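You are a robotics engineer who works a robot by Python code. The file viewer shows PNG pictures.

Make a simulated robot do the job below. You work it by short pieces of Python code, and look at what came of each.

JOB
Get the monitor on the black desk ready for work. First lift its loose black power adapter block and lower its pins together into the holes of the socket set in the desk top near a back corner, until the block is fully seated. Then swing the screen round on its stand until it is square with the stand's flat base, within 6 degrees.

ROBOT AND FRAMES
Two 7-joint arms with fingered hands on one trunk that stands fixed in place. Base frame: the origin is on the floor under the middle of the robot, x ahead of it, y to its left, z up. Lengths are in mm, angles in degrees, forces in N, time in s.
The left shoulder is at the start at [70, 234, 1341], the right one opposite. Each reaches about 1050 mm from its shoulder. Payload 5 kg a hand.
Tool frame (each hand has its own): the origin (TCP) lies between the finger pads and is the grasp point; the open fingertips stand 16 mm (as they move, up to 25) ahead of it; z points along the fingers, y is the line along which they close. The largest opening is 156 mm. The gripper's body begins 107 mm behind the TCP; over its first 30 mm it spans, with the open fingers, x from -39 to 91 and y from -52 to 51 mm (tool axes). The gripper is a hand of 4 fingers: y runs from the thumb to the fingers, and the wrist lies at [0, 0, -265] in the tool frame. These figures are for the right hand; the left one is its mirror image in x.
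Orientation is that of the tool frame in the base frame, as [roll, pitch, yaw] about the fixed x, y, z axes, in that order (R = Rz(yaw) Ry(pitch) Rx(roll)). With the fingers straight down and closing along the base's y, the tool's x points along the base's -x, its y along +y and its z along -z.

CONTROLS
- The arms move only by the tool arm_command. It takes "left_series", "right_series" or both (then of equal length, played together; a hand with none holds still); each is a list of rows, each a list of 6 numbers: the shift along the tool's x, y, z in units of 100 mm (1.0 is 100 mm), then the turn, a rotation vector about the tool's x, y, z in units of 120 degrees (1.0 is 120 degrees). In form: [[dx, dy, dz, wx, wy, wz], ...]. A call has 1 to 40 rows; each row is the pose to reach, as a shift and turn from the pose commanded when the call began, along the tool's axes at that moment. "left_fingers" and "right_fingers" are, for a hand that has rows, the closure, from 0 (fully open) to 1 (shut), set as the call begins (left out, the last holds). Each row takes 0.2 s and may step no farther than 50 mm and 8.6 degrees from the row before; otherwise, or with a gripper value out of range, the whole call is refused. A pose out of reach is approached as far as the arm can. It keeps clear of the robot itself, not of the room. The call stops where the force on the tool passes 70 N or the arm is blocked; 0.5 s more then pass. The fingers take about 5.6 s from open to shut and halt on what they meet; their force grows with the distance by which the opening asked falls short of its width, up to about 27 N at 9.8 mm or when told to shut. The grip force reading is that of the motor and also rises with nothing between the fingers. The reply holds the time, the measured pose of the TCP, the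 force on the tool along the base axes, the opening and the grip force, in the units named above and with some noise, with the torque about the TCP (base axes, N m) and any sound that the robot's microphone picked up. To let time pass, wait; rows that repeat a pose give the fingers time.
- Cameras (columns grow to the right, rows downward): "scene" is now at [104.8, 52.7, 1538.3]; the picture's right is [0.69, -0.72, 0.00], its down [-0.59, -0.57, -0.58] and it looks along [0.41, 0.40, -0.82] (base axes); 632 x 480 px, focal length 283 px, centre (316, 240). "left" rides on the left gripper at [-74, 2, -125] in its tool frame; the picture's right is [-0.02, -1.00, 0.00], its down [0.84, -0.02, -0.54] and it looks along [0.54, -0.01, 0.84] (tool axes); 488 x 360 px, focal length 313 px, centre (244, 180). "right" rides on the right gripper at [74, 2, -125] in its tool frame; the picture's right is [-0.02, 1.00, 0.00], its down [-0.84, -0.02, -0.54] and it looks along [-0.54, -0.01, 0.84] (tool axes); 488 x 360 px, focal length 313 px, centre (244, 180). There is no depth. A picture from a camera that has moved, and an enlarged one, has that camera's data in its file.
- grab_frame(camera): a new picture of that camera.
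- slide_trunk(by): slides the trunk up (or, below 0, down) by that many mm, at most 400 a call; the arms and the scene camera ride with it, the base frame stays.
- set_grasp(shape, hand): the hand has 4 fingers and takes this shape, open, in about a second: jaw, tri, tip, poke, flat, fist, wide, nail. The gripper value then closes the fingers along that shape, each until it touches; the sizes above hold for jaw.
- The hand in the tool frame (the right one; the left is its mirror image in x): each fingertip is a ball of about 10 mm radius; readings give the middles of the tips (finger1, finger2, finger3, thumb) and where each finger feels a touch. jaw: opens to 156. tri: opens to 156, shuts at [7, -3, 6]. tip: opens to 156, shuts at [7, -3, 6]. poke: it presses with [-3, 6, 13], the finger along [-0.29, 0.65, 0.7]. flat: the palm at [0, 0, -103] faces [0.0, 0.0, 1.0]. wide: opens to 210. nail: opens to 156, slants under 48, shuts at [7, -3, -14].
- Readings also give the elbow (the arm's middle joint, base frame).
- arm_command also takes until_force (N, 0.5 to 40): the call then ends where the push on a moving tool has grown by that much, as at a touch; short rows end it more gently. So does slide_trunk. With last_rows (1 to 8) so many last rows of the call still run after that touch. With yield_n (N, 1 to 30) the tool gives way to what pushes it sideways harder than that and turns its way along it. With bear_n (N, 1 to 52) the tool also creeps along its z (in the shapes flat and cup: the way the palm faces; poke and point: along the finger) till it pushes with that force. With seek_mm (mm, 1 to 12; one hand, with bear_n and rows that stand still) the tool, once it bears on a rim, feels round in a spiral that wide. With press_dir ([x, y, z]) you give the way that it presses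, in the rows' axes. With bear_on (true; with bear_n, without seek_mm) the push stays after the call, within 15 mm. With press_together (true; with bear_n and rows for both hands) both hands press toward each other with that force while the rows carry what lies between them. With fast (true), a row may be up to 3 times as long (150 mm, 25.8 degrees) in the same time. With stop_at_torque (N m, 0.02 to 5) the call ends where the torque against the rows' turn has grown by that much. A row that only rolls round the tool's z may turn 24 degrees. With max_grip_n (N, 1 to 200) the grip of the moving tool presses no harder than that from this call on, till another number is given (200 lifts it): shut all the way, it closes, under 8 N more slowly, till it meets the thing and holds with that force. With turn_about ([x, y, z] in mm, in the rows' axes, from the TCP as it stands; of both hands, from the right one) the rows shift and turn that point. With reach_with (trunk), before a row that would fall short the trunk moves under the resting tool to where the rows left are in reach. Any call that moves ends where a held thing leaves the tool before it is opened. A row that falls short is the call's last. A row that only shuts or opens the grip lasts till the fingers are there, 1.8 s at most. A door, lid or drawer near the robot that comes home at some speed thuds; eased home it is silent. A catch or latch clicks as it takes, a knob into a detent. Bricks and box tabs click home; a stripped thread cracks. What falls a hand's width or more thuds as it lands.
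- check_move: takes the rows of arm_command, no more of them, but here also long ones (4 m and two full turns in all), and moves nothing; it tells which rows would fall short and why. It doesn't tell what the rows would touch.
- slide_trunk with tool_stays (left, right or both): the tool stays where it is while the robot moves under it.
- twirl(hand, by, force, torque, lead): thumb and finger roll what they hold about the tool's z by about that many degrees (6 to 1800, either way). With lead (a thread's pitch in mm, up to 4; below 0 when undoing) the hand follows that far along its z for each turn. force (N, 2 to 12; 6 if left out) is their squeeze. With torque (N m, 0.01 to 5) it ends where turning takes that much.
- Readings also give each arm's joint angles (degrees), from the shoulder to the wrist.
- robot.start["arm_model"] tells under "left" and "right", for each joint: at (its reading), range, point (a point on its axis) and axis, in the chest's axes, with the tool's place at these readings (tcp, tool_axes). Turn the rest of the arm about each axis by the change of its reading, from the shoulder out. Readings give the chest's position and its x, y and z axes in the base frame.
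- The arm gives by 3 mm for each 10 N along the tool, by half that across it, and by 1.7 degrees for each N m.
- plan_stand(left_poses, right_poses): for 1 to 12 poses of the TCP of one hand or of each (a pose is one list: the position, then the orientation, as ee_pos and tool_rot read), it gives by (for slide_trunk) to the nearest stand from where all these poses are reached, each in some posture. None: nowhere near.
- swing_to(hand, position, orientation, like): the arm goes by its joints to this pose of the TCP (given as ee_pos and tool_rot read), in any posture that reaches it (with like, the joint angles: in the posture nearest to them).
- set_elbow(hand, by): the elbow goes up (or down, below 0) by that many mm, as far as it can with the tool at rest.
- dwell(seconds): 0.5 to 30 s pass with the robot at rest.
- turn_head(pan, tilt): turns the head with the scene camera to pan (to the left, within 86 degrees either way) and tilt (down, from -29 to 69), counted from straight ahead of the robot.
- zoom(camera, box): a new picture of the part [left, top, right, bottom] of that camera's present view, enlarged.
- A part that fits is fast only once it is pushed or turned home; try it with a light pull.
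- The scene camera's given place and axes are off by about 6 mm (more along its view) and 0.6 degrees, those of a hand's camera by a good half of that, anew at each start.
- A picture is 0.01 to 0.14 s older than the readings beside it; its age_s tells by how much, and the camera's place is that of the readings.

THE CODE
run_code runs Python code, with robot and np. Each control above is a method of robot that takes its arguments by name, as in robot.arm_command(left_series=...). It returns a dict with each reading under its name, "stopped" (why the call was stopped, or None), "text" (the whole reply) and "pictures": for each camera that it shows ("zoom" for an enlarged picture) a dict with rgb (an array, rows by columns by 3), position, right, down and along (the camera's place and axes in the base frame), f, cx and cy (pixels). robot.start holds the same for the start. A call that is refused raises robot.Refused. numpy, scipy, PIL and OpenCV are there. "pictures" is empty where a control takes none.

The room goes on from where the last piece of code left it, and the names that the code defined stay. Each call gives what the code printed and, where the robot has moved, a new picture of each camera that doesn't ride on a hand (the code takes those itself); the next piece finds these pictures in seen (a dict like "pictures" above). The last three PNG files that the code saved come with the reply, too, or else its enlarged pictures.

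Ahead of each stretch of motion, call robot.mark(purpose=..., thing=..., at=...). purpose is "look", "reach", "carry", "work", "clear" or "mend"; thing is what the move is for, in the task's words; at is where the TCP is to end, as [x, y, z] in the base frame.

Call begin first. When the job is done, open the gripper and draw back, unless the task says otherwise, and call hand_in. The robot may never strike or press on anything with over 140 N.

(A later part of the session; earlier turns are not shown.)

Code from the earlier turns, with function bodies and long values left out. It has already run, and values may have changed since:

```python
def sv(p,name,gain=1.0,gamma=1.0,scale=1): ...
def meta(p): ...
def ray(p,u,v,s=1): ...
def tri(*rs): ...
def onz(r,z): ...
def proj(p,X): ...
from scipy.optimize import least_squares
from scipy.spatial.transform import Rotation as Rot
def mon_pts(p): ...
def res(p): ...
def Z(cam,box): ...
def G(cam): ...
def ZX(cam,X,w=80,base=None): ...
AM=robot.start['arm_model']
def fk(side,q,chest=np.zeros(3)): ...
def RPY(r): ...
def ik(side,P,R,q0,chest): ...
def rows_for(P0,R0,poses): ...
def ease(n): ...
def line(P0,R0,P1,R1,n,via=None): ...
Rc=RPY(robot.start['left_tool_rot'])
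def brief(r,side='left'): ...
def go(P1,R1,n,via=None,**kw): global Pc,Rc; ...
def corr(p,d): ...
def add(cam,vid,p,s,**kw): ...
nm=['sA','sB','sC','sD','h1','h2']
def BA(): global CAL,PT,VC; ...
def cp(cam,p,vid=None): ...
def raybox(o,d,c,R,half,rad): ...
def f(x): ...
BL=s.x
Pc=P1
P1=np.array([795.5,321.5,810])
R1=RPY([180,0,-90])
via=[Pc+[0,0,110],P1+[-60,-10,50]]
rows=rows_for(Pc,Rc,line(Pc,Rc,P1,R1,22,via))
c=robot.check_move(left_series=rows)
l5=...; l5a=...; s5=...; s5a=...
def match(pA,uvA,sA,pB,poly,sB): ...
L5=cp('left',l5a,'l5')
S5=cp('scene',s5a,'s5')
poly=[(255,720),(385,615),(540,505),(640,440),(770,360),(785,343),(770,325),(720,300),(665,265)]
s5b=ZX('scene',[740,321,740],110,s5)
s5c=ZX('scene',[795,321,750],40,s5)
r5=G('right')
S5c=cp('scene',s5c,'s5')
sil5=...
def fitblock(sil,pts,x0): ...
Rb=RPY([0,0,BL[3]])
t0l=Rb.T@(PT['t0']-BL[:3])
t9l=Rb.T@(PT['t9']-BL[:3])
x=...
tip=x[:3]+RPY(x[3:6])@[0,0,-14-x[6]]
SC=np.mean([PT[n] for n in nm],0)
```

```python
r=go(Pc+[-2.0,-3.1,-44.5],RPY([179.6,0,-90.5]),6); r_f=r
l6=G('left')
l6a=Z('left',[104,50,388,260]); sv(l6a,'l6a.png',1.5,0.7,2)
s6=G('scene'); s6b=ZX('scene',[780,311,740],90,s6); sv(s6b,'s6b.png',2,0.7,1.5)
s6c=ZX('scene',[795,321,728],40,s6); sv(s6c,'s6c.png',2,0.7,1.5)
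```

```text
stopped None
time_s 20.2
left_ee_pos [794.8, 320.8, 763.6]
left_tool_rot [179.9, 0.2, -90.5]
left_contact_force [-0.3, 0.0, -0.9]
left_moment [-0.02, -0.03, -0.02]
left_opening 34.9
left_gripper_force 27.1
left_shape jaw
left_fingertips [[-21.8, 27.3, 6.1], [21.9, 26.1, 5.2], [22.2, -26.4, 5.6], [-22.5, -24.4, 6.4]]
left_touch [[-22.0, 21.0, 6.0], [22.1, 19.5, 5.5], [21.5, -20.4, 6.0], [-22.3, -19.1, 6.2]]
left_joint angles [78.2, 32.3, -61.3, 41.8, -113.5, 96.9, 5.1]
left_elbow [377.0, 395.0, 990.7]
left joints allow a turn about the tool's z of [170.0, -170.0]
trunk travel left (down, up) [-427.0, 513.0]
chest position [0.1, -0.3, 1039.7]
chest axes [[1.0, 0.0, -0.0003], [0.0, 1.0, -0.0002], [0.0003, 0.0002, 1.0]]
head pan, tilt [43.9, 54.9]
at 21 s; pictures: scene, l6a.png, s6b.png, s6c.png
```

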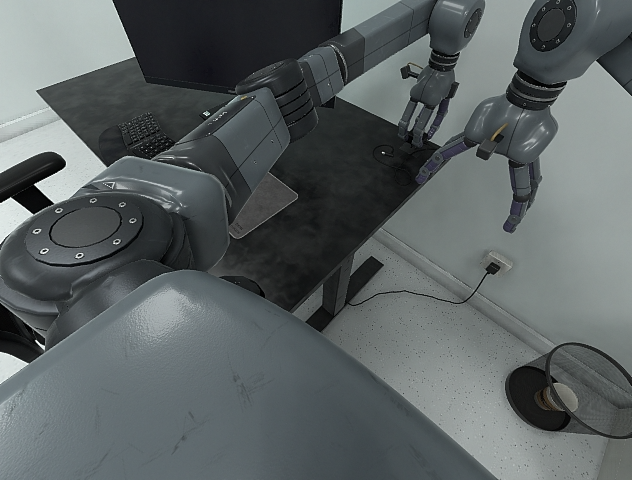

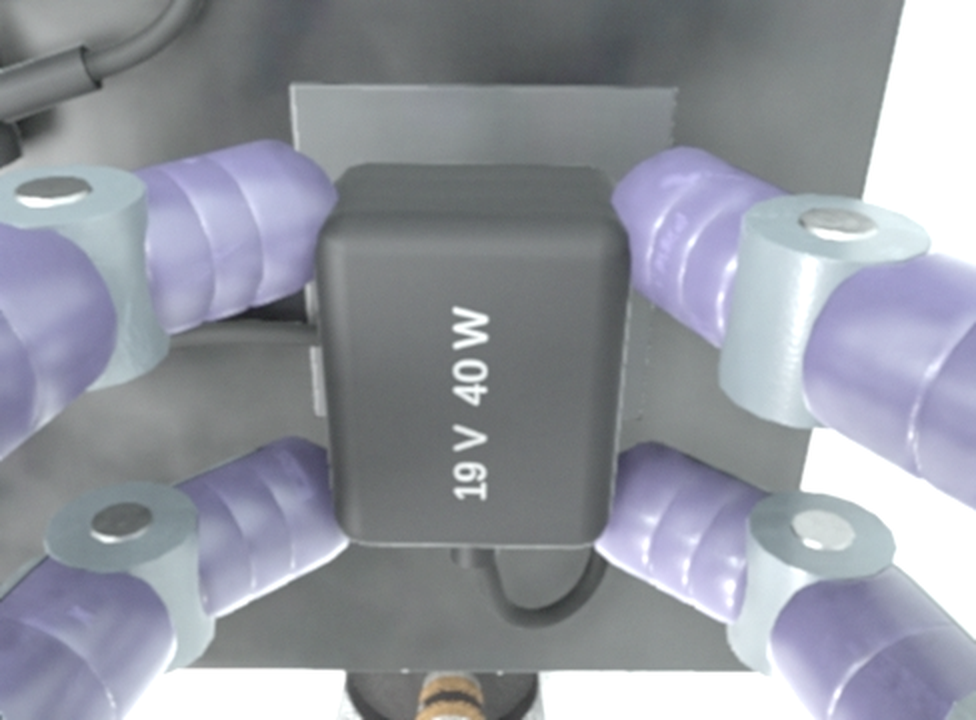

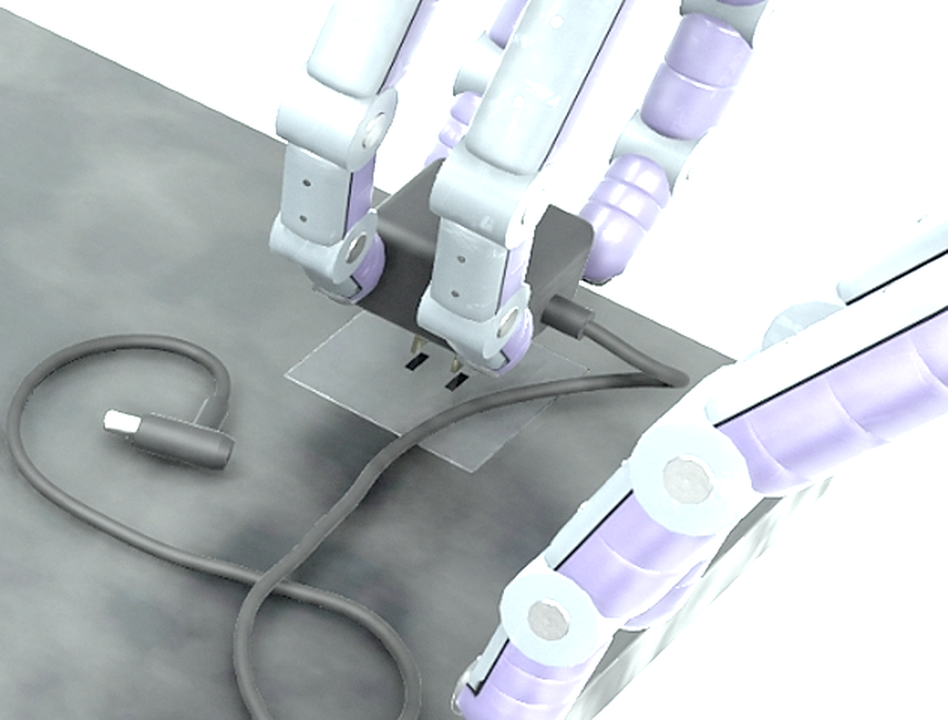

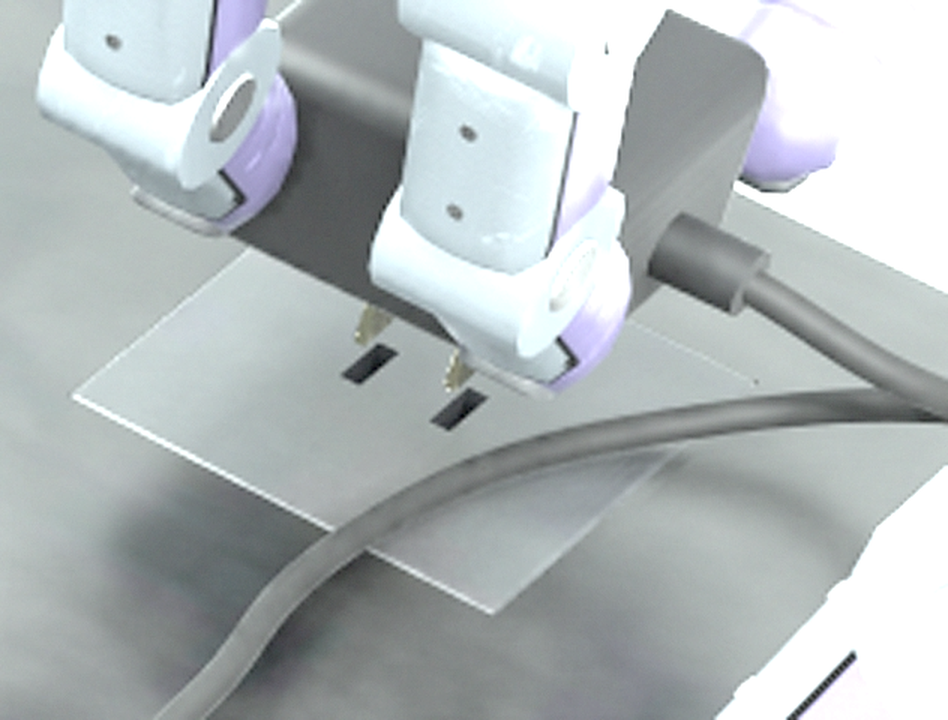

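```python
S6c=cp('scene',s6c)
print([onz(ray(S6c,*q,1.5),724) for q in [(180,715),(260,620),(345,540),(410,500),(480,470),(600,440)]])
P_hover=Pc.copy(); R_hover=Rc.copy()
robot.mark(purpose='mend',thing='cord of the power adapter block',at=[795,266,767])
r=go(Pc+[0,-55,3],Rc,7)
l7=G('left'); sv(l7,'l7.png',1.5,0.7,2)
s7=G('scene'); s7b=ZX('scene',[760,300,740],110,s7); sv(s7b,'s7b.png',2,0.7,1.5)
r7=Z('right',[288,130,488,330]); sv(r7,'r7.png',1.5,0.7,2)
```

```text
[array([721.04, 306.23, 724.  ]), array([741.87, 308.87, 724.  ]), array([761.26, 309.62, 724.  ]), array([772.96, 308.04, 724.  ]), array([783.57, 304.99, 724.  ]), array([798.4 , 297.53, 724.  ])]
stopped None
time_s 22.3
left_ee_pos [795.8, 262.6, 766.6]
left_tool_rot [179.7, 0.0, -90.4]
left_contact_force [-0.4, -0.4, -0.6]
left_moment [0.0, -0.04, 0.01]
left_opening 34.9
left_gripper_force 27.3
left_shape jaw
left_fingertips [[-21.8, 27.3, 6.1], [21.9, 26.1, 5.2], [22.2, -26.4, 5.6], [-22.5, -24.4, 6.4]]
left_touch [[-22.1, 21.0, 5.4], [22.3, 19.8, 4.4], [22.5, -19.8, 6.4], [-22.1, -18.7, 5.5]]
left_joint angles [78.5, 28.4, -62.0, 42.7, -113.4, 97.7, 9.8]
left_elbow [390.8, 377.0, 993.1]
left joints allow a turn about the tool's z of [180.0, -160.0]
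trunk travel left (down, up) [-427.0, 513.0]
chest position [0.1, -0.4, 1039.7]
chest axes [[1.0, 0.0, -0.0003], [0.0, 1.0, -0.0001], [0.0003, 0.0001, 1.0]]
head pan, tilt [43.9, 54.9]
at 22 s; pictures: scene, l7.png, s7b.png, r7.png
```

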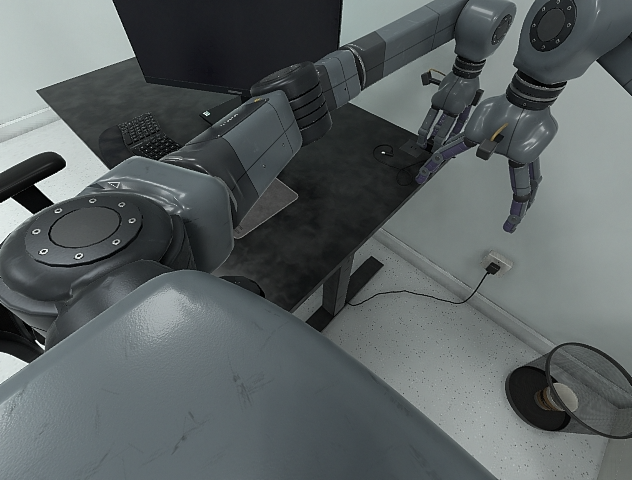

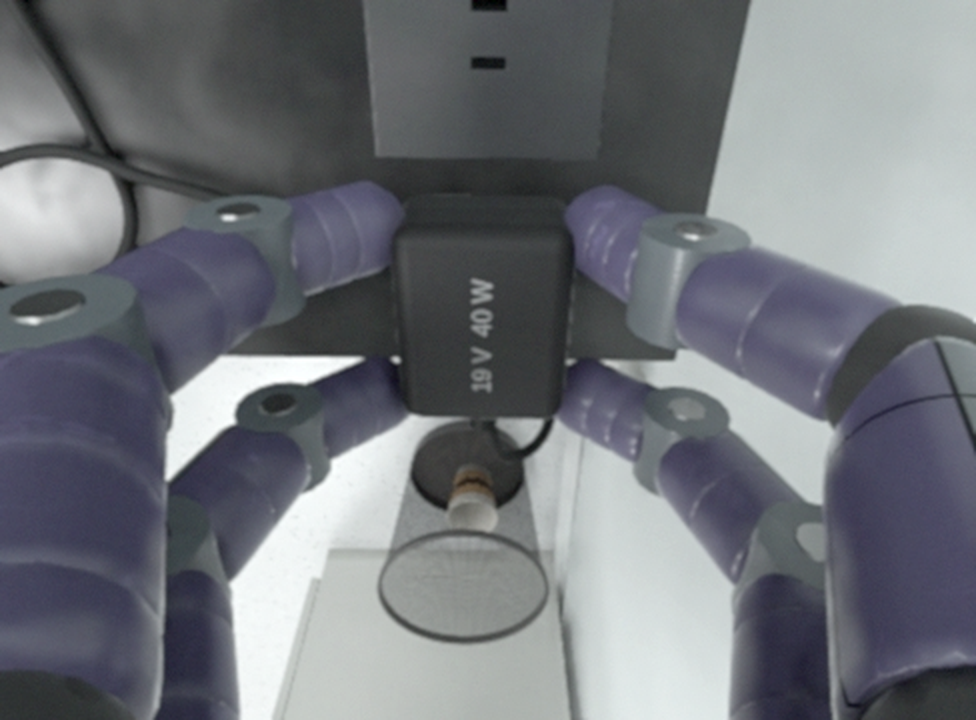

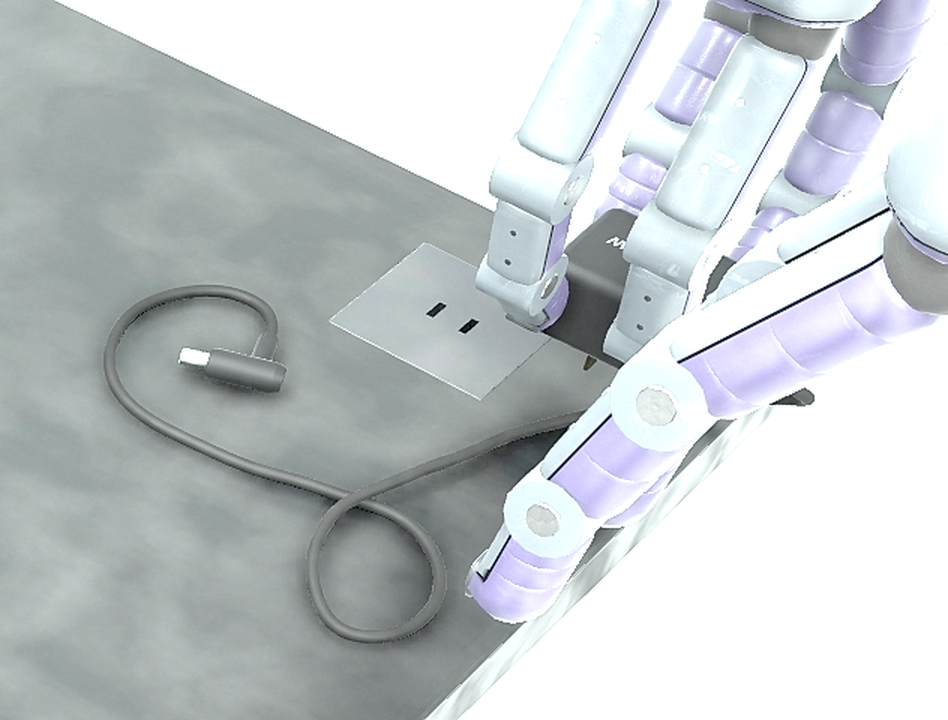

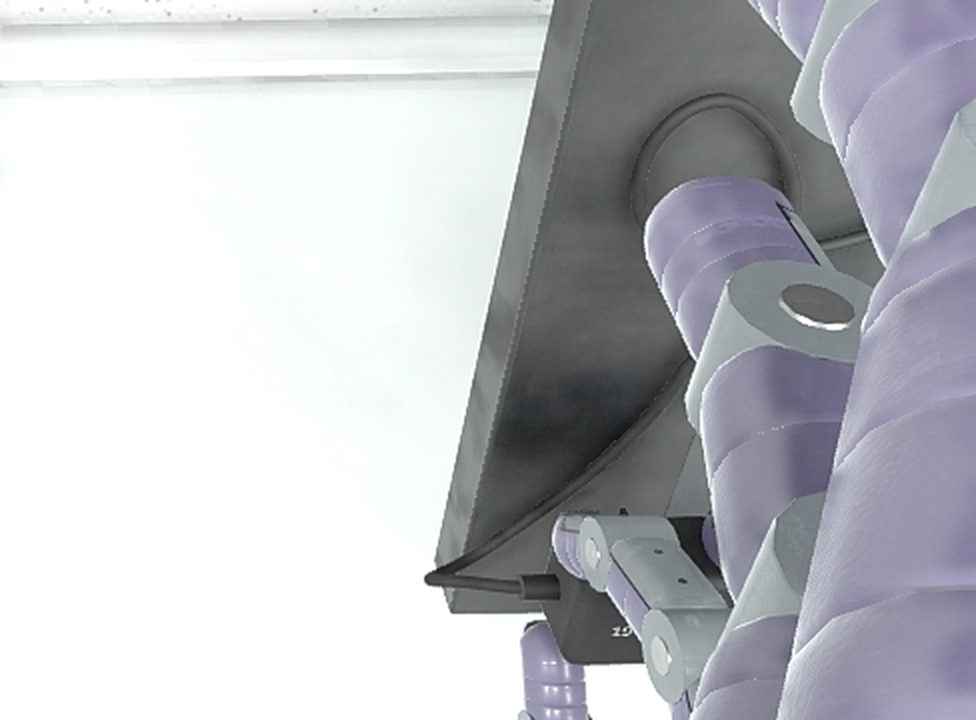

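```python
l7a=Z('left',[104,0,388,210])
robot.mark(purpose='carry',thing='power adapter block',at=[794.5,320.5,763])
r=go(P_hover+[0,-0.5,-1],R_hover,7); r_g=r
l8=G('left')
l8a=Z('left',[104,50,388,260]); sv(l8a,'l8a.png',1.5,0.7,2)
s8=G('scene'); s8b=ZX('scene',[780,311,740],90,s8); sv(s8b,'s8b.png',2,0.7,1.5)
s8c=ZX('scene',[795,321,728],40,s8); sv(s8c,'s8c.png',2,0.7,1.5)
```

```text
stopped None
time_s 24.2
left_ee_pos [793.5, 318.5, 762.5]
left_tool_rot [179.7, 0.0, -90.4]
left_contact_force [0.7, 0.0, -0.4]
left_moment [0.01, 0.02, -0.01]
left_opening 34.9
left_gripper_force 27.4
left_shape jaw
left_fingertips [[-21.8, 27.3, 6.1], [21.9, 26.1, 5.2], [22.2, -26.4, 5.6], [-22.5, -24.4, 6.4]]
left_touch [[-21.3, 20.9, 6.3], [22.1, 20.3, 4.8], [22.2, -19.5, 6.3], [-22.2, -19.2, 6.2]]
left_joint angles [78.4, 32.0, -61.9, 41.3, -113.0, 96.9, 5.0]
left_elbow [381.1, 393.2, 993.1]
left joints allow a turn about the tool's z of [170.0, -170.0]
trunk travel left (down, up) [-427.0, 513.0]
chest position [0.1, -0.3, 1039.7]
chest axes [[1.0, 0.0, -0.0003], [0.0, 1.0, -0.0002], [0.0003, 0.0002, 1.0]]
head pan, tilt [43.9, 54.9]
at 24 s; pictures: scene, l8a.png, s8b.png, s8c.png
```

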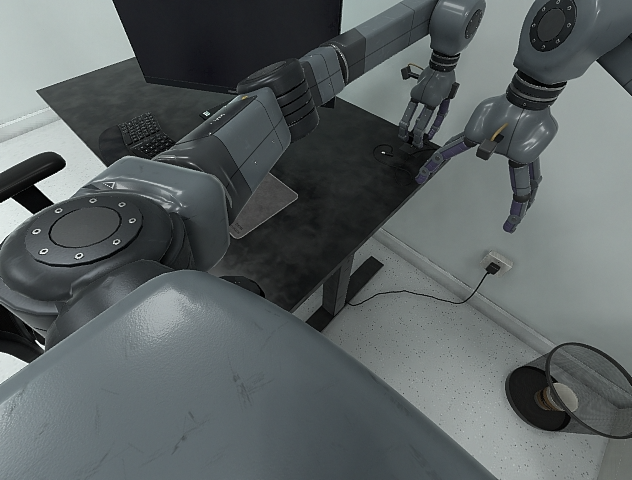

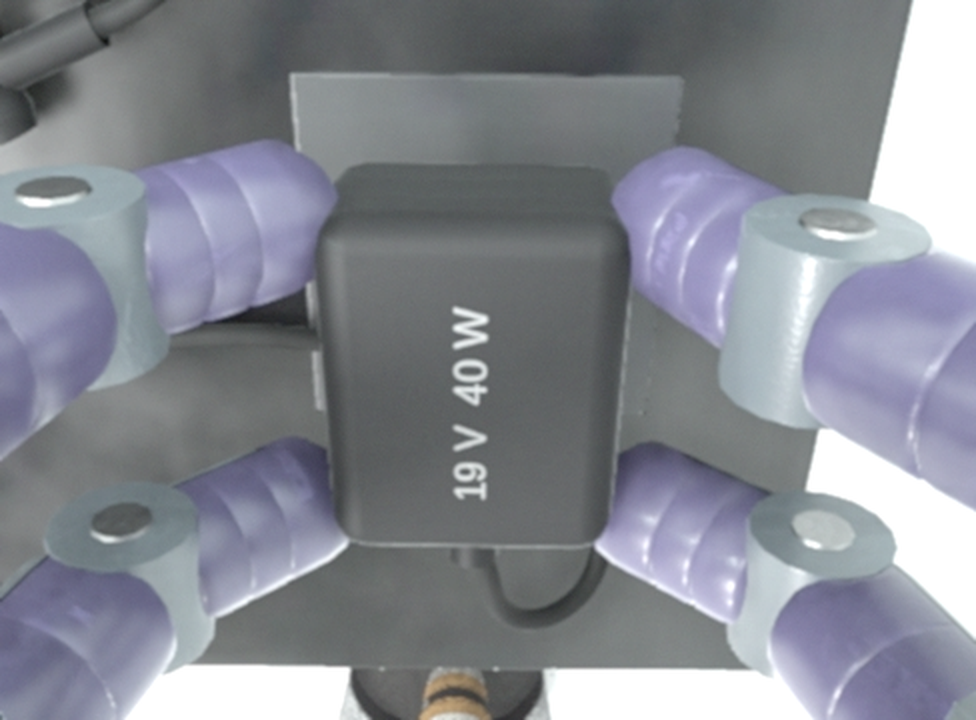

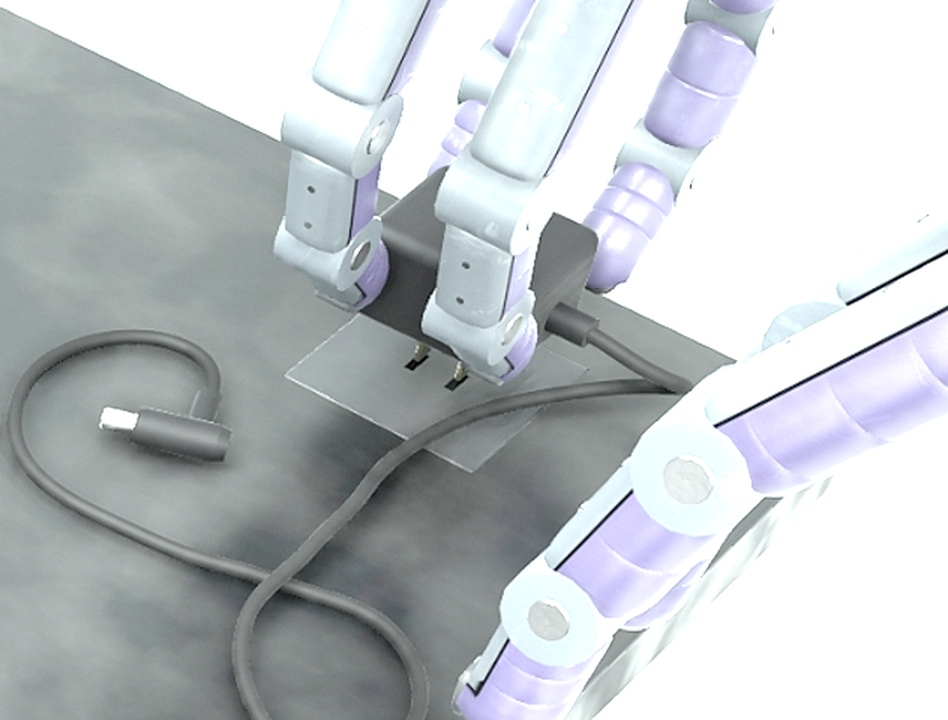

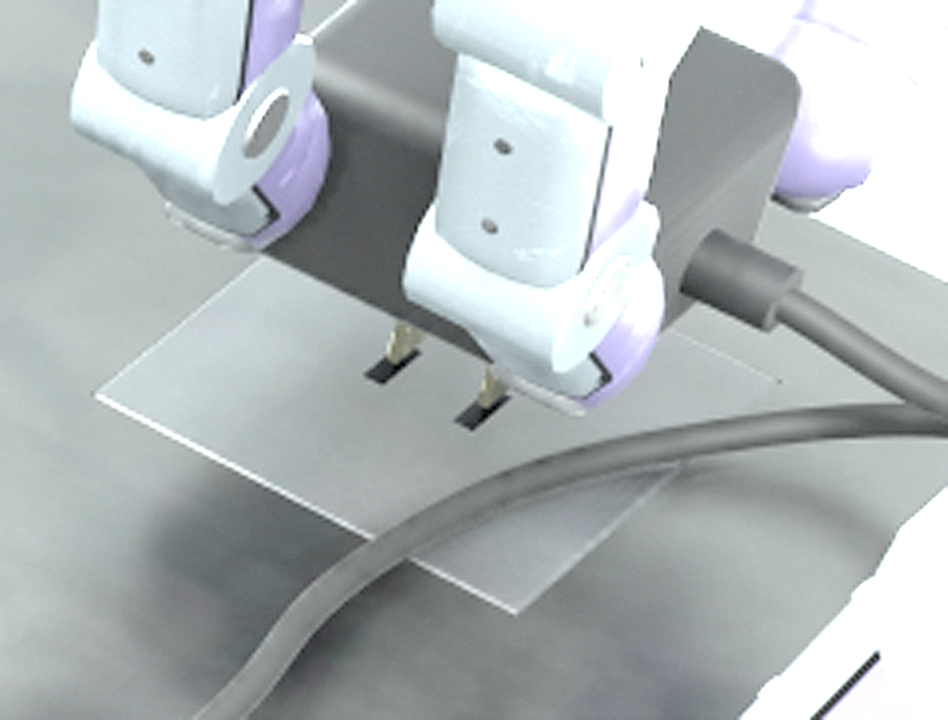

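```python
L8=cp('left',l8a);S8c=cp('scene',s8c)
poly=[(215,715),(295,625),(390,548),(500,485),(620,450),(800,423),(940,420)]
for uv in [(180,340),(240,335),(310,340)]: print(uv,match(L8,uv,2,S8c,poly,1.5))
lo,hi=np.array(AM['left']['range']).T
for cz in (1040,940,1100):
    q=np.array(r_g['left_joint angles']); q[6]+=180
    for j3 in (-62,-50,-40,-30,-20,-10,0,10,20,30):
        def f(q):
            p,rr,_=fk('left',q,np.array([0,0,cz])); return np.r_[p-[794.5,320.5,750],Rot.from_matrix(rr@RPY([180,0,89.5]).T).as_rotvec()*300,q[2]-j3]
        s=least_squares(f,q); q=s.x; print(cz,q,round(s.cost,2),fk('left',q,np.array([0,0,cz]))[2][3])
sv(l7a,'l7a.png',1.5,0.7,2)
```

```text
(180, 340) ((array([743.25, 305.67, 727.27]), [0.01, 0.01]), array([320.91, 604.  ]))
(240, 335) ((array([753.14, 306.1 , 726.01]), [0.0, 0.0]), array([361.21, 571.33]))
(310, 340) ((array([764.86, 305.2 , 725.74]), [0.03, 0.03]), array([421.11, 530.18]))
1040 [  77.35   32.37  -62.     41.41 -112.94   95.5   184.8 ] 0.0 [377.83 396.84 986.93]
1040 [  73.06   30.48  -50.     42.23 -123.12   98.7   183.47] 0.0 [377.77 389.76 968.51]
1040 [  69.71   28.33  -40.     43.17 -131.96  101.34  181.91] 0.0 [377.95 381.41 953.14]
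1040 [  66.64   25.63  -30.     44.37 -141.24  103.91  179.87] 0.0 [378.37 370.41 937.95]
1040 [  63.93   22.32  -20.     45.86 -151.06  106.36  177.27] 0.0 [379.11 356.3  923.28]
1040 [  61.69   18.36  -10.     47.64 -161.54  108.56  174.03] 0.0 [380.26 338.54 909.76]
1040 [  60.06   13.73   -0.     49.72 -172.73  110.34  170.09] 0.0 [381.9  316.68 898.36]
1040 [  59.21    8.46   10.     52.04 -184.61  111.47  165.46] 0.0 [384.12 290.59 890.55]
1040 [  59.35    2.68   20.     54.47 -196.99  111.63  160.34] 0.0 [386.95 260.94 888.13]
1040 [  60.66   -3.27   30.     56.8  -209.43  110.62  155.13] 0.0 [390.26 229.62 892.68]
940 [  85.55   31.56  -62.     39.91 -112.56  103.09  184.29] 0.0 [384.53 392.42 931.22]
940 [  81.42   29.74  -50.     40.74 -123.    106.23  182.99] 0.0 [386.88 385.68 913.72]
940 [  78.18   27.68  -40.     41.71 -132.1   108.83  181.45] 0.0 [389.04 377.74 899.14]
940 [  75.2    25.08  -30.     42.96 -141.68  111.37  179.41] 0.0 [391.4  367.31 884.71]
940 [  72.56   21.9   -20.     44.51 -151.86  113.79  176.78] 0.0 [393.99 353.89 870.74]
940 [  70.35   18.09  -10.     46.4  -162.75  115.98  173.47] 0.0 [396.82 336.92 857.81]
940 [  68.71   13.6     0.     48.6  -174.45  117.75  169.39] 0.0 [399.86 315.86 846.87]
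940 [  67.83    8.44   10.     51.08 -186.95  118.85  164.57] 0.0 [403.01 290.48 839.37]
940 [  67.93    2.75   20.     53.65 -200.04  118.95  159.22] 0.0 [406.06 261.32 837.19]
940 [  69.22   -3.15   30.     56.07 -213.18  117.78  153.83] 0.0 [408.66 230.32 842.06]
1100 [  73.16   31.3   -62.     39.44 -113.67   90.56  183.97] 0.0 [ 375.96  391.04 1023.7 ]
1100 [  69.04   29.51  -50.     40.28 -123.86   93.63  182.68] 0.0 [ 374.43  384.41 1006.18]
1100 [  65.82   27.46  -40.     41.23 -132.65   96.15  181.19] 0.0 [373.35 376.54 991.52]
1100 [  62.85   24.88  -30.     42.43 -141.81   98.61  179.25] 0.0 [372.52 366.16 976.98]
1100 [  60.23   21.71  -20.     43.9  -151.42  100.93  176.81] 0.0 [372.03 352.8  962.91]
1100 [  58.05   17.93  -10.     45.64 -161.57  103.02  173.79] 0.0 [372.02 335.99 949.88]
1100 [  56.45   13.51   -0.     47.66 -172.32  104.72  170.15] 0.0 [372.64 315.33 938.84]
1100 [  55.6     8.49   10.     49.89 -183.63  105.82  165.9 ] 0.0 [374.07 290.75 931.1 ]
1100 [  55.69    3.     20.     52.22 -195.36  106.06  161.2 ] 0.0 [376.47 262.87 928.28]
1100 [  56.87   -2.66   30.     54.48 -207.17  105.24  156.35] 0.0 [379.85 233.36 931.84]
at 24 s; pictures: l7a.png
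```

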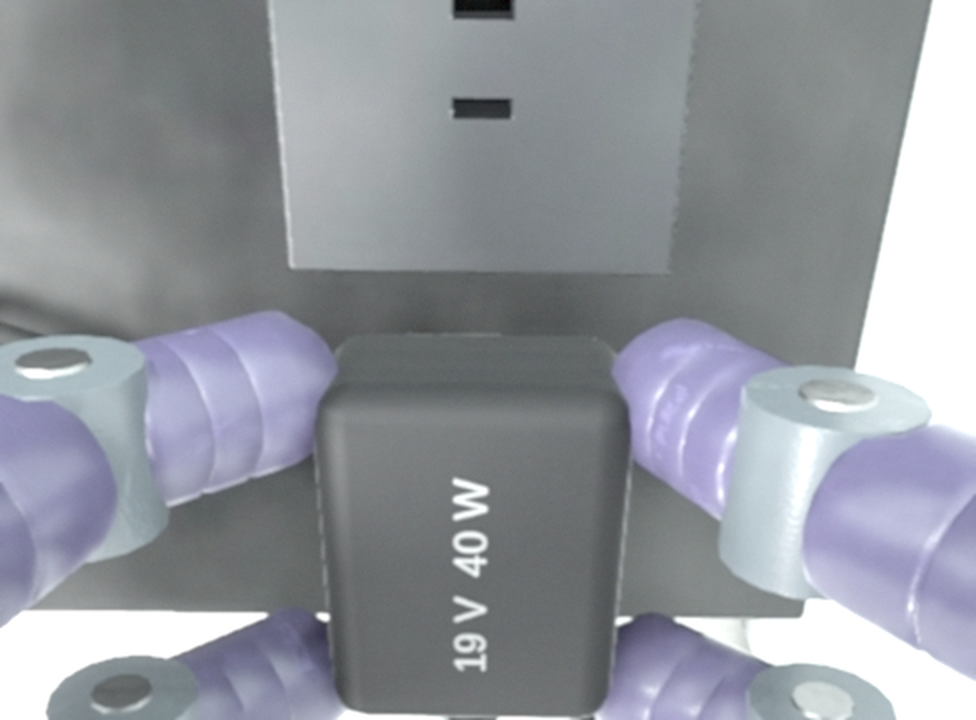

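```python
add('left','l8',l8a,2,sD=(290,73),sA=(684,77))
add('left','l6',l6a,2,sD=(290,84),sA=(678,88))
add('left','l7',l7a,2,sC=(289,268),sB=(671,274),h2=(481,108))
add('scene','s8',s8c,1.5,sB=(781,382),sC=(517,612),sD=(95,395),h1=(392,366),h2=(482,411))
BA()
L8=cp('left',l8a,'l8');S8c=cp('scene',s8c,'s8')
silL=[(318,260),(334,510),(630,260),(612,512),(370,545),(575,548),(365,163),(585,166),(344,537),(601,540)]
sil8=[ray(L8,u+.5,v+.5,2) for u,v in silL]+[ray(S8c,u+.5,v+.5,1.5) for u,v in [(265,254),(485,359),(703,26),(775,58),(801,95),(762,220),(320,35),(350,4)]]
x=fitblock(sil8,[(ray(S8c,390.5,362.5,1.5),[-6.35,-3.15,-30]),(ray(S8c,483.5,407.5,1.5),[6.35,-3.15,-30]),(ray(L8,470.5,371.5,2),t0l),(ray(L8,464.5,470.5,2),t9l)],[794,319,755,0.1,0.1,-90,16])
B8=x;tip=x[:3]+RPY(x[3:6])@[0,0,-14-x[6]]; SC=np.mean([PT[n] for n in nm],0); print('tip',tip,'slots',SC,SC-tip,'Pc',Pc)
```

```text
cost 39.820908870323855 97
scene [-1.1   1.12 -4.72 -0.13  0.16  0.35] [1.39 2.01 2.24 0.11 0.1  0.13]
left [-0.43  0.86  0.06  0.15  0.27  0.43] [0.65 1.33 2.08 0.09 0.1  0.13]
right [-1.17 -0.96  0.82  0.3   0.18 -0.13] [1.55 1.83 2.49 0.16 0.15 0.17]
b1 [449.6  663.   739.63] [0.97 1.3  2.93]
b2 [450.5  888.39 739.64] [1.45 2.03 2.97]
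dc [856.27 226.16 721.42] [1.01 0.83 2.38]
h1 [794.1  326.39 722.08] [0.54 0.52 2.37]
h2 [794.2  313.66 722.01] [0.53 0.52 2.37]
sA [823.65 349.6  721.94] [0.53 0.54 2.38]
sB [823.99 290.19 721.89] [0.54 0.53 2.38]
sC [764.41 290.37 721.86] [0.52 0.48 2.35]
sD [764.33 349.57 721.99] [0.52 0.51 2.35]
t0 [425.65 361.87 765.65] [0.43 0.47 2.39]
t9 [431.83 347.66 765.25] [0.43 0.48 2.38]
[792.43 318.65 755.75   0.71  -0.26 -89.54  15.96] [-3.2  -0.57 -1.95 -0.08 -0.42  0.02 -0.39 -1.05  0.61  0.9   0.16 -0.86  0.05  0.46 -1.84 -1.41 -1.83  0.45  0.54  0.26  0.86 -0.13 -0.13 -0.23 -0.3  -0.37
  0.21 -0.24  0.91 -0.61  0.35 -0.13 -0.09]
tip [792.8  318.52 725.8 ] slots [794.11 319.96 721.96] [ 1.31  1.44 -3.84] Pc [793.5 317.9 764.5]
at 24 s; pictures: none, as the robot has not moved
```

```python
r=go(Pc+[1.2,1.3,-2.6],Rc,2); r_h=r
l9a=Z('left',[104,50,388,260]); sv(l9a,'l9a.png',1.5,0.7,2)
s9c=ZX('scene',[795,321,728],40,s8); sv(s9c,'s9c.png',2,0.7,1.5)
```

```text
stopped None
time_s 24.9
left_ee_pos [796.1, 320.5, 761.0]
left_tool_rot [179.7, 0.0, -90.3]
left_contact_force [-0.2, 0.8, -0.9]
left_moment [-0.04, -0.01, 0.02]
left_opening 34.9
left_gripper_force 27.0
left_shape jaw
left_fingertips [[-21.8, 27.3, 6.1], [21.9, 26.1, 5.2], [22.2, -26.4, 5.6], [-22.5, -24.4, 6.4]]
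left_touch [[-22.3, 21.0, 6.2], [22.7, 19.3, 4.5], [22.4, -19.6, 6.3], [-22.3, -19.3, 5.8]]
left_joint angles [78.4, 31.8, -62.0, 40.5, -113.1, 96.7, 4.7]
left_elbow [380.7, 395.1, 991.5]
left joints allow a turn about the tool's z of [170.0, -170.0]
trunk travel left (down, up) [-427.0, 513.0]
chest position [0.3, -0.3, 1039.7]
chest axes [[1.0, 0.0, -0.0005], [0.0, 1.0, -0.0002], [0.0005, 0.0002, 1.0]]
head pan, tilt [43.9, 54.9]
at 25 s; pictures: scene, l9a.png, s9c.png
```

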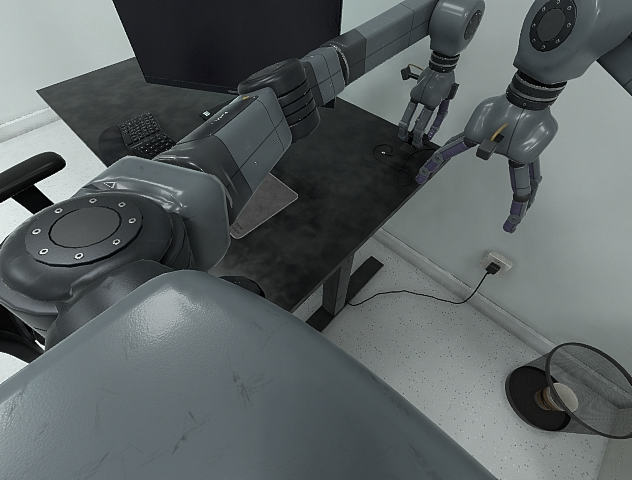

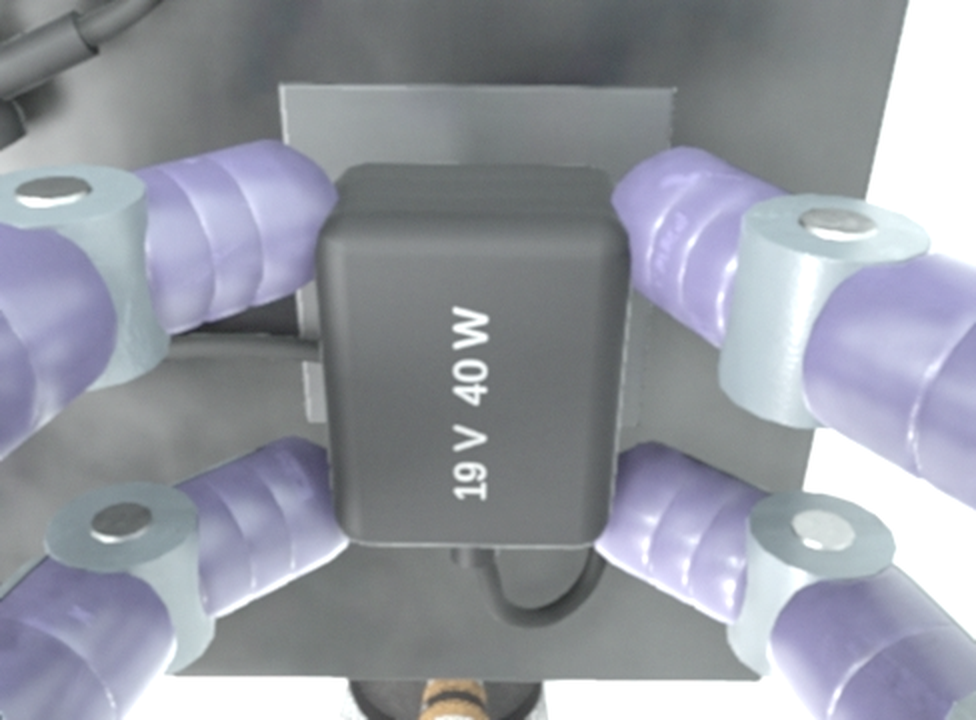

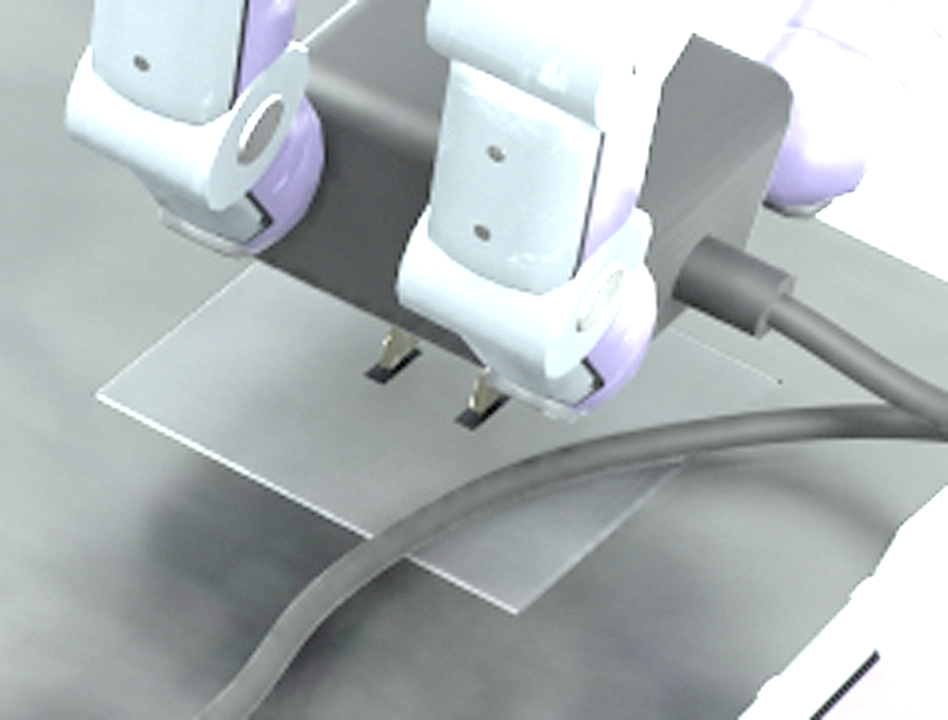

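```python
robot.mark(purpose='work',thing='power adapter block',at=[795.5,320,744])
P0=Pc.copy()
r=robot.arm_command(left_series=rows_for(Pc,Rc,[(Pc+[0,0,-1.5*k],Rc) for k in range(1,7)]),until_force=10); brief(r)
l10a=Z('left',[104,50,388,260]); sv(l10a,'l10a.png',1.5,0.7,2)
s10c=ZX('scene',[795,321,728],40,s8); sv(s10c,'s10c.png',2,0.7,1.5)
```

```text
stopped None
time_s 26.4
left_ee_pos [797.3, 319.6, 755.2]
left_tool_rot [179.6, 0.0, -90.3]
left_contact_force [-4.2, -0.1, 3.8]
left_moment [0.03, 0.13, 0.01]
left_opening 34.8
left_gripper_force 27.2
left_shape jaw
left_fingertips [[-21.8, 27.3, 6.1], [21.9, 26.1, 5.2], [22.2, -26.4, 5.6], [-22.5, -24.4, 6.4]]
left_touch [[-22.4, 20.6, 6.3], [22.0, 21.5, 4.8], [21.8, -18.3, 4.3], [-22.5, -18.8, 5.9]]
left_joint angles [78.1, 31.4, -62.1, 39.7, -113.1, 96.1, 4.3]
left_elbow [381.2, 392.3, 990.0]
left joints allow a turn about the tool's z of [170.0, -170.0]
trunk travel left (down, up) [-427.0, 513.0]
chest position [-0.4, 0.5, 1040.9]
chest axes [[1.0, 0.0002, 0.0006], [-0.0002, 1.0, 0.0001], [-0.0006, -0.0001, 1.0]]
head pan, tilt [43.9, 54.9]
at 26 s; pictures: scene, l10a.png, s10c.png
```

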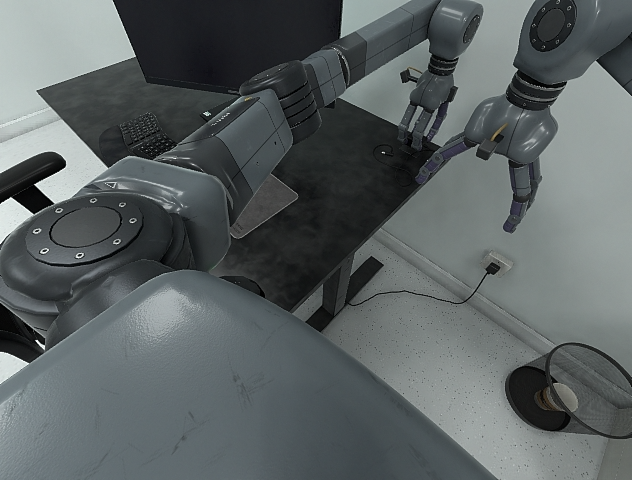

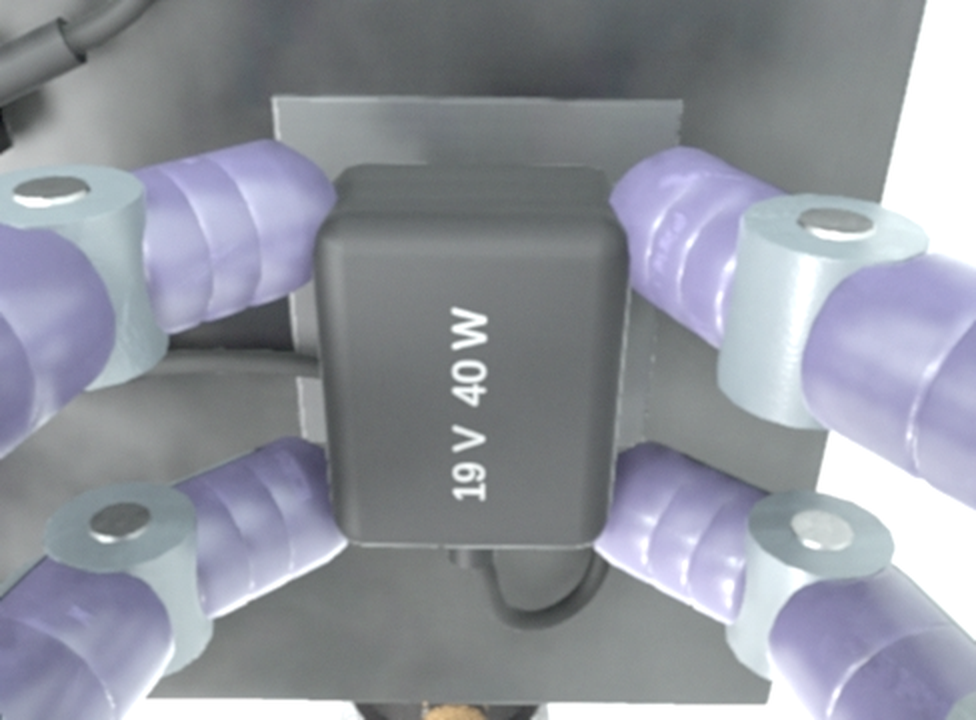

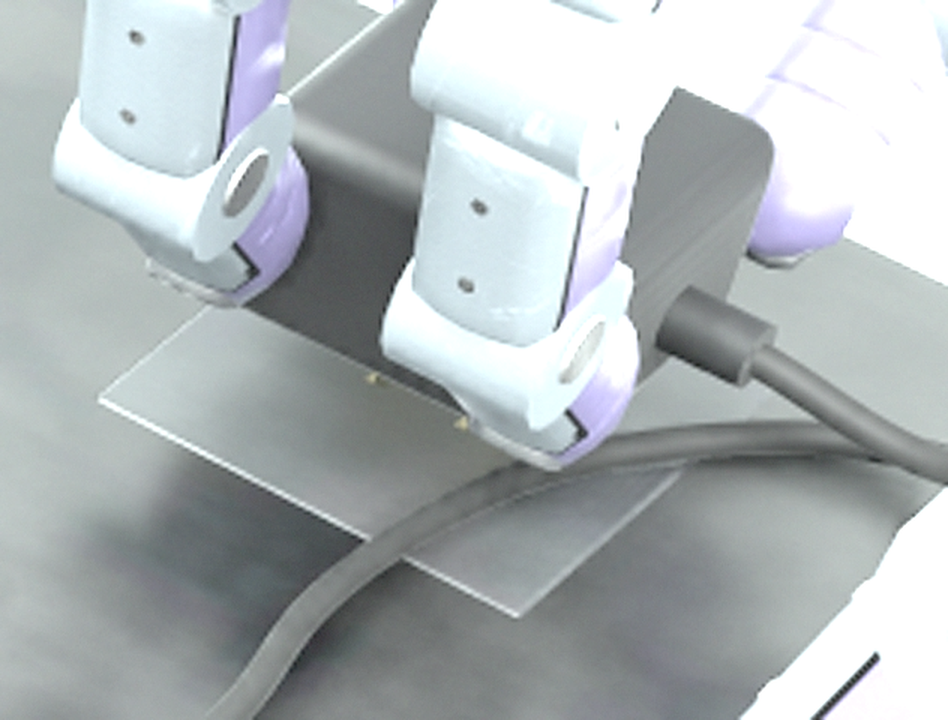

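```python
Pc=P0+[0,0,-9]; P0=Pc.copy()
r=robot.arm_command(left_series=rows_for(Pc,Rc,[(Pc+[-min(k,2)*0.6,0,-1.5*k],Rc) for k in range(1,6)]),until_force=10); brief(r)
l11a=Z('left',[104,50,388,260]); sv(l11a,'l11a.png',1.5,0.7,2)
s11c=ZX('scene',[795,312,728],48,s8); sv(s11c,'s11c.png',2,0.7,1.5)
r11=Z('right',[358,220,458,320]); sv(r11,'r11.png',2,0.7,2)
```

```text
stopped None
time_s 27.7
left_ee_pos [795.2, 318.9, 750.3]
left_tool_rot [180.0, 0.2, -90.4]
left_contact_force [0.7, 1.6, 7.4]
left_moment [0.03, -0.03, 0.01]
left_opening 34.8
left_gripper_force 26.8
left_shape jaw
left_fingertips [[-21.8, 27.3, 6.1], [21.9, 26.1, 5.2], [22.2, -26.4, 5.6], [-22.5, -24.4, 6.4]]
left_touch [[-21.9, 20.8, 4.6], [22.1, 20.0, 5.4], [21.6, -20.4, 6.2], [-21.7, -19.3, 6.2]]
left_joint angles [77.4, 32.1, -62.1, 41.1, -113.0, 95.4, 4.9]
left_elbow [378.0, 393.5, 987.3]
left joints allow a turn about the tool's z of [170.0, -170.0]
trunk travel left (down, up) [-427.0, 513.0]
chest position [-0.4, 0.5, 1040.9]
chest axes [[1.0, 0.0, 0.0006], [0.0, 1.0, 0.0], [-0.0006, 0.0, 1.0]]
head pan, tilt [43.9, 54.9]
at 28 s; pictures: scene, l11a.png, s11c.png, r11.png
```

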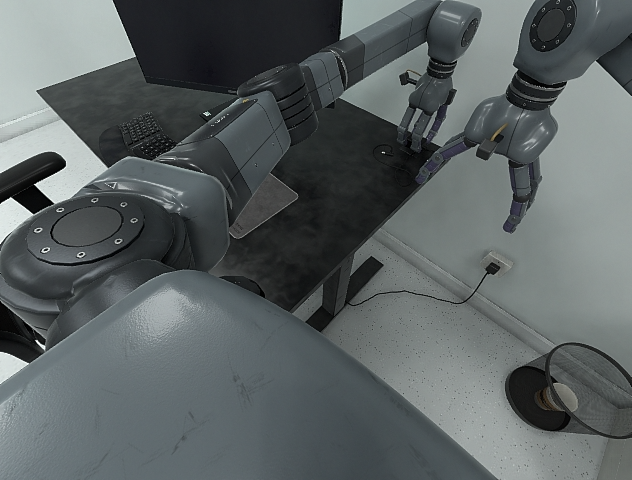

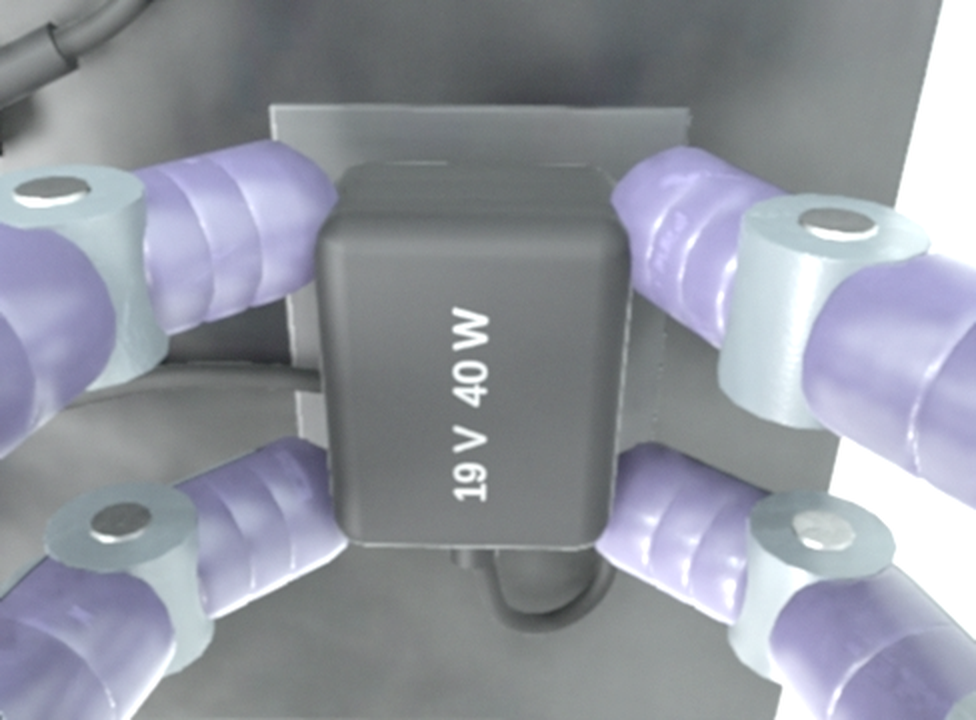

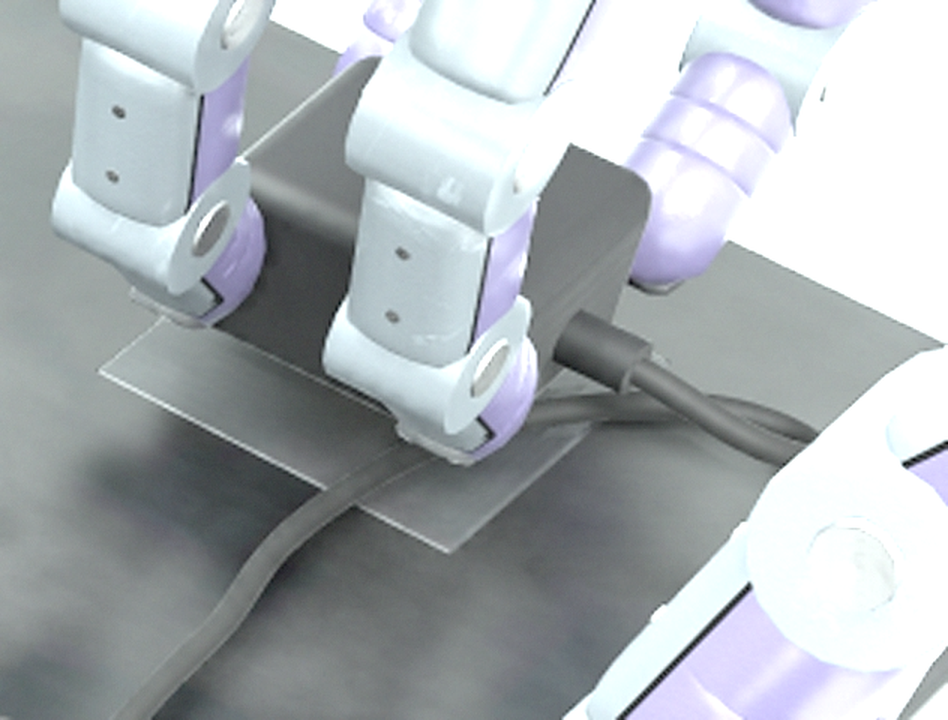

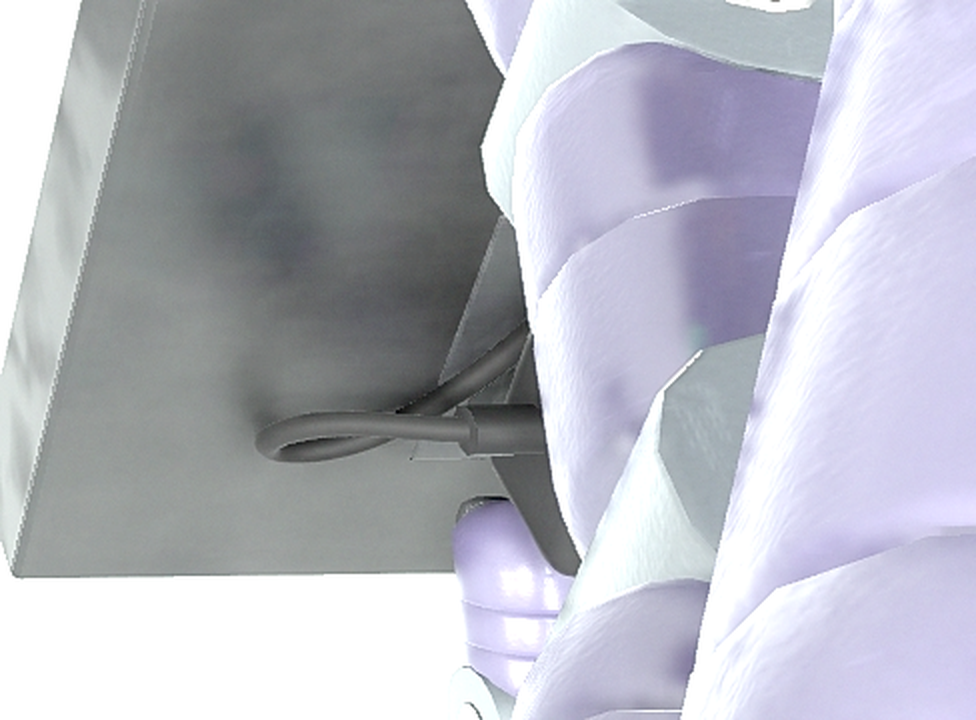

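```python
def shiftcam(p,pairs,s):
    q=dict(p); e=np.mean([ (np.array(uv)+.5)/s-proj(p,PT[n]) for n,uv in pairs.items()],0); q['cx']=p['cx']+e[0]; q['cy']=p['cy']+e[1]; print('shift',e); return q
S11=shiftcam(cp('scene',s11c),dict(sD=(98,371),sC=(451,552)),1.5)
sil=[ray(S11,u+.5,v+.5,1.5) for u,v in [(220,329),(385,412),(572,143),(632,171),(653,205),(620,305),(255,143),(350,62)]]
def gap(sil,xy=(794.1,320)):
    s=least_squares(lambda x:[raybox(o,d,x,RPY([0,0,-90]),np.array([25,20,14]),5.2)+0.15 for o,d in sil]+[(x[0]-xy[0])*3],[794,320,740],diff_step=1e-5); print(s.x,'gap',s.x[2]-14-SC[2],s.fun)
gap(sil)
print([onz(ray(S11,*q,1.5),724) for q in [(130,712),(225,620),(280,540),(340,497),(410,458),(545,411),(600,407)]])
print([onz(ray(cp('left',l11a),*q,2),724) for q in [(100,392),(170,377),(240,374),(318,382)]])
```

```text
shift [ 0.56 -0.32]
[794.09 320.53 741.78] gap 5.822813828569565 [ 0.43  0.31  0.11  0.2   0.13  0.42  0.    0.59 -0.03]
[array([701.88, 303.25, 724.  ]), array([727.37, 304.48, 724.  ]), array([747.43, 308.42, 724.  ]), array([761.43, 307.42, 724.  ]), array([775.83, 304.87, 724.  ]), array([798.48, 296.41, 724.  ]), array([804.77, 291.1 , 724.  ])]
[array([733.67, 304.83, 724.  ]), array([745.32, 307.68, 724.  ]), array([756.55, 308.32, 724.  ]), array([768.89, 306.96, 724.  ])]
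at 28 s; pictures: none, as the robot has not moved
```

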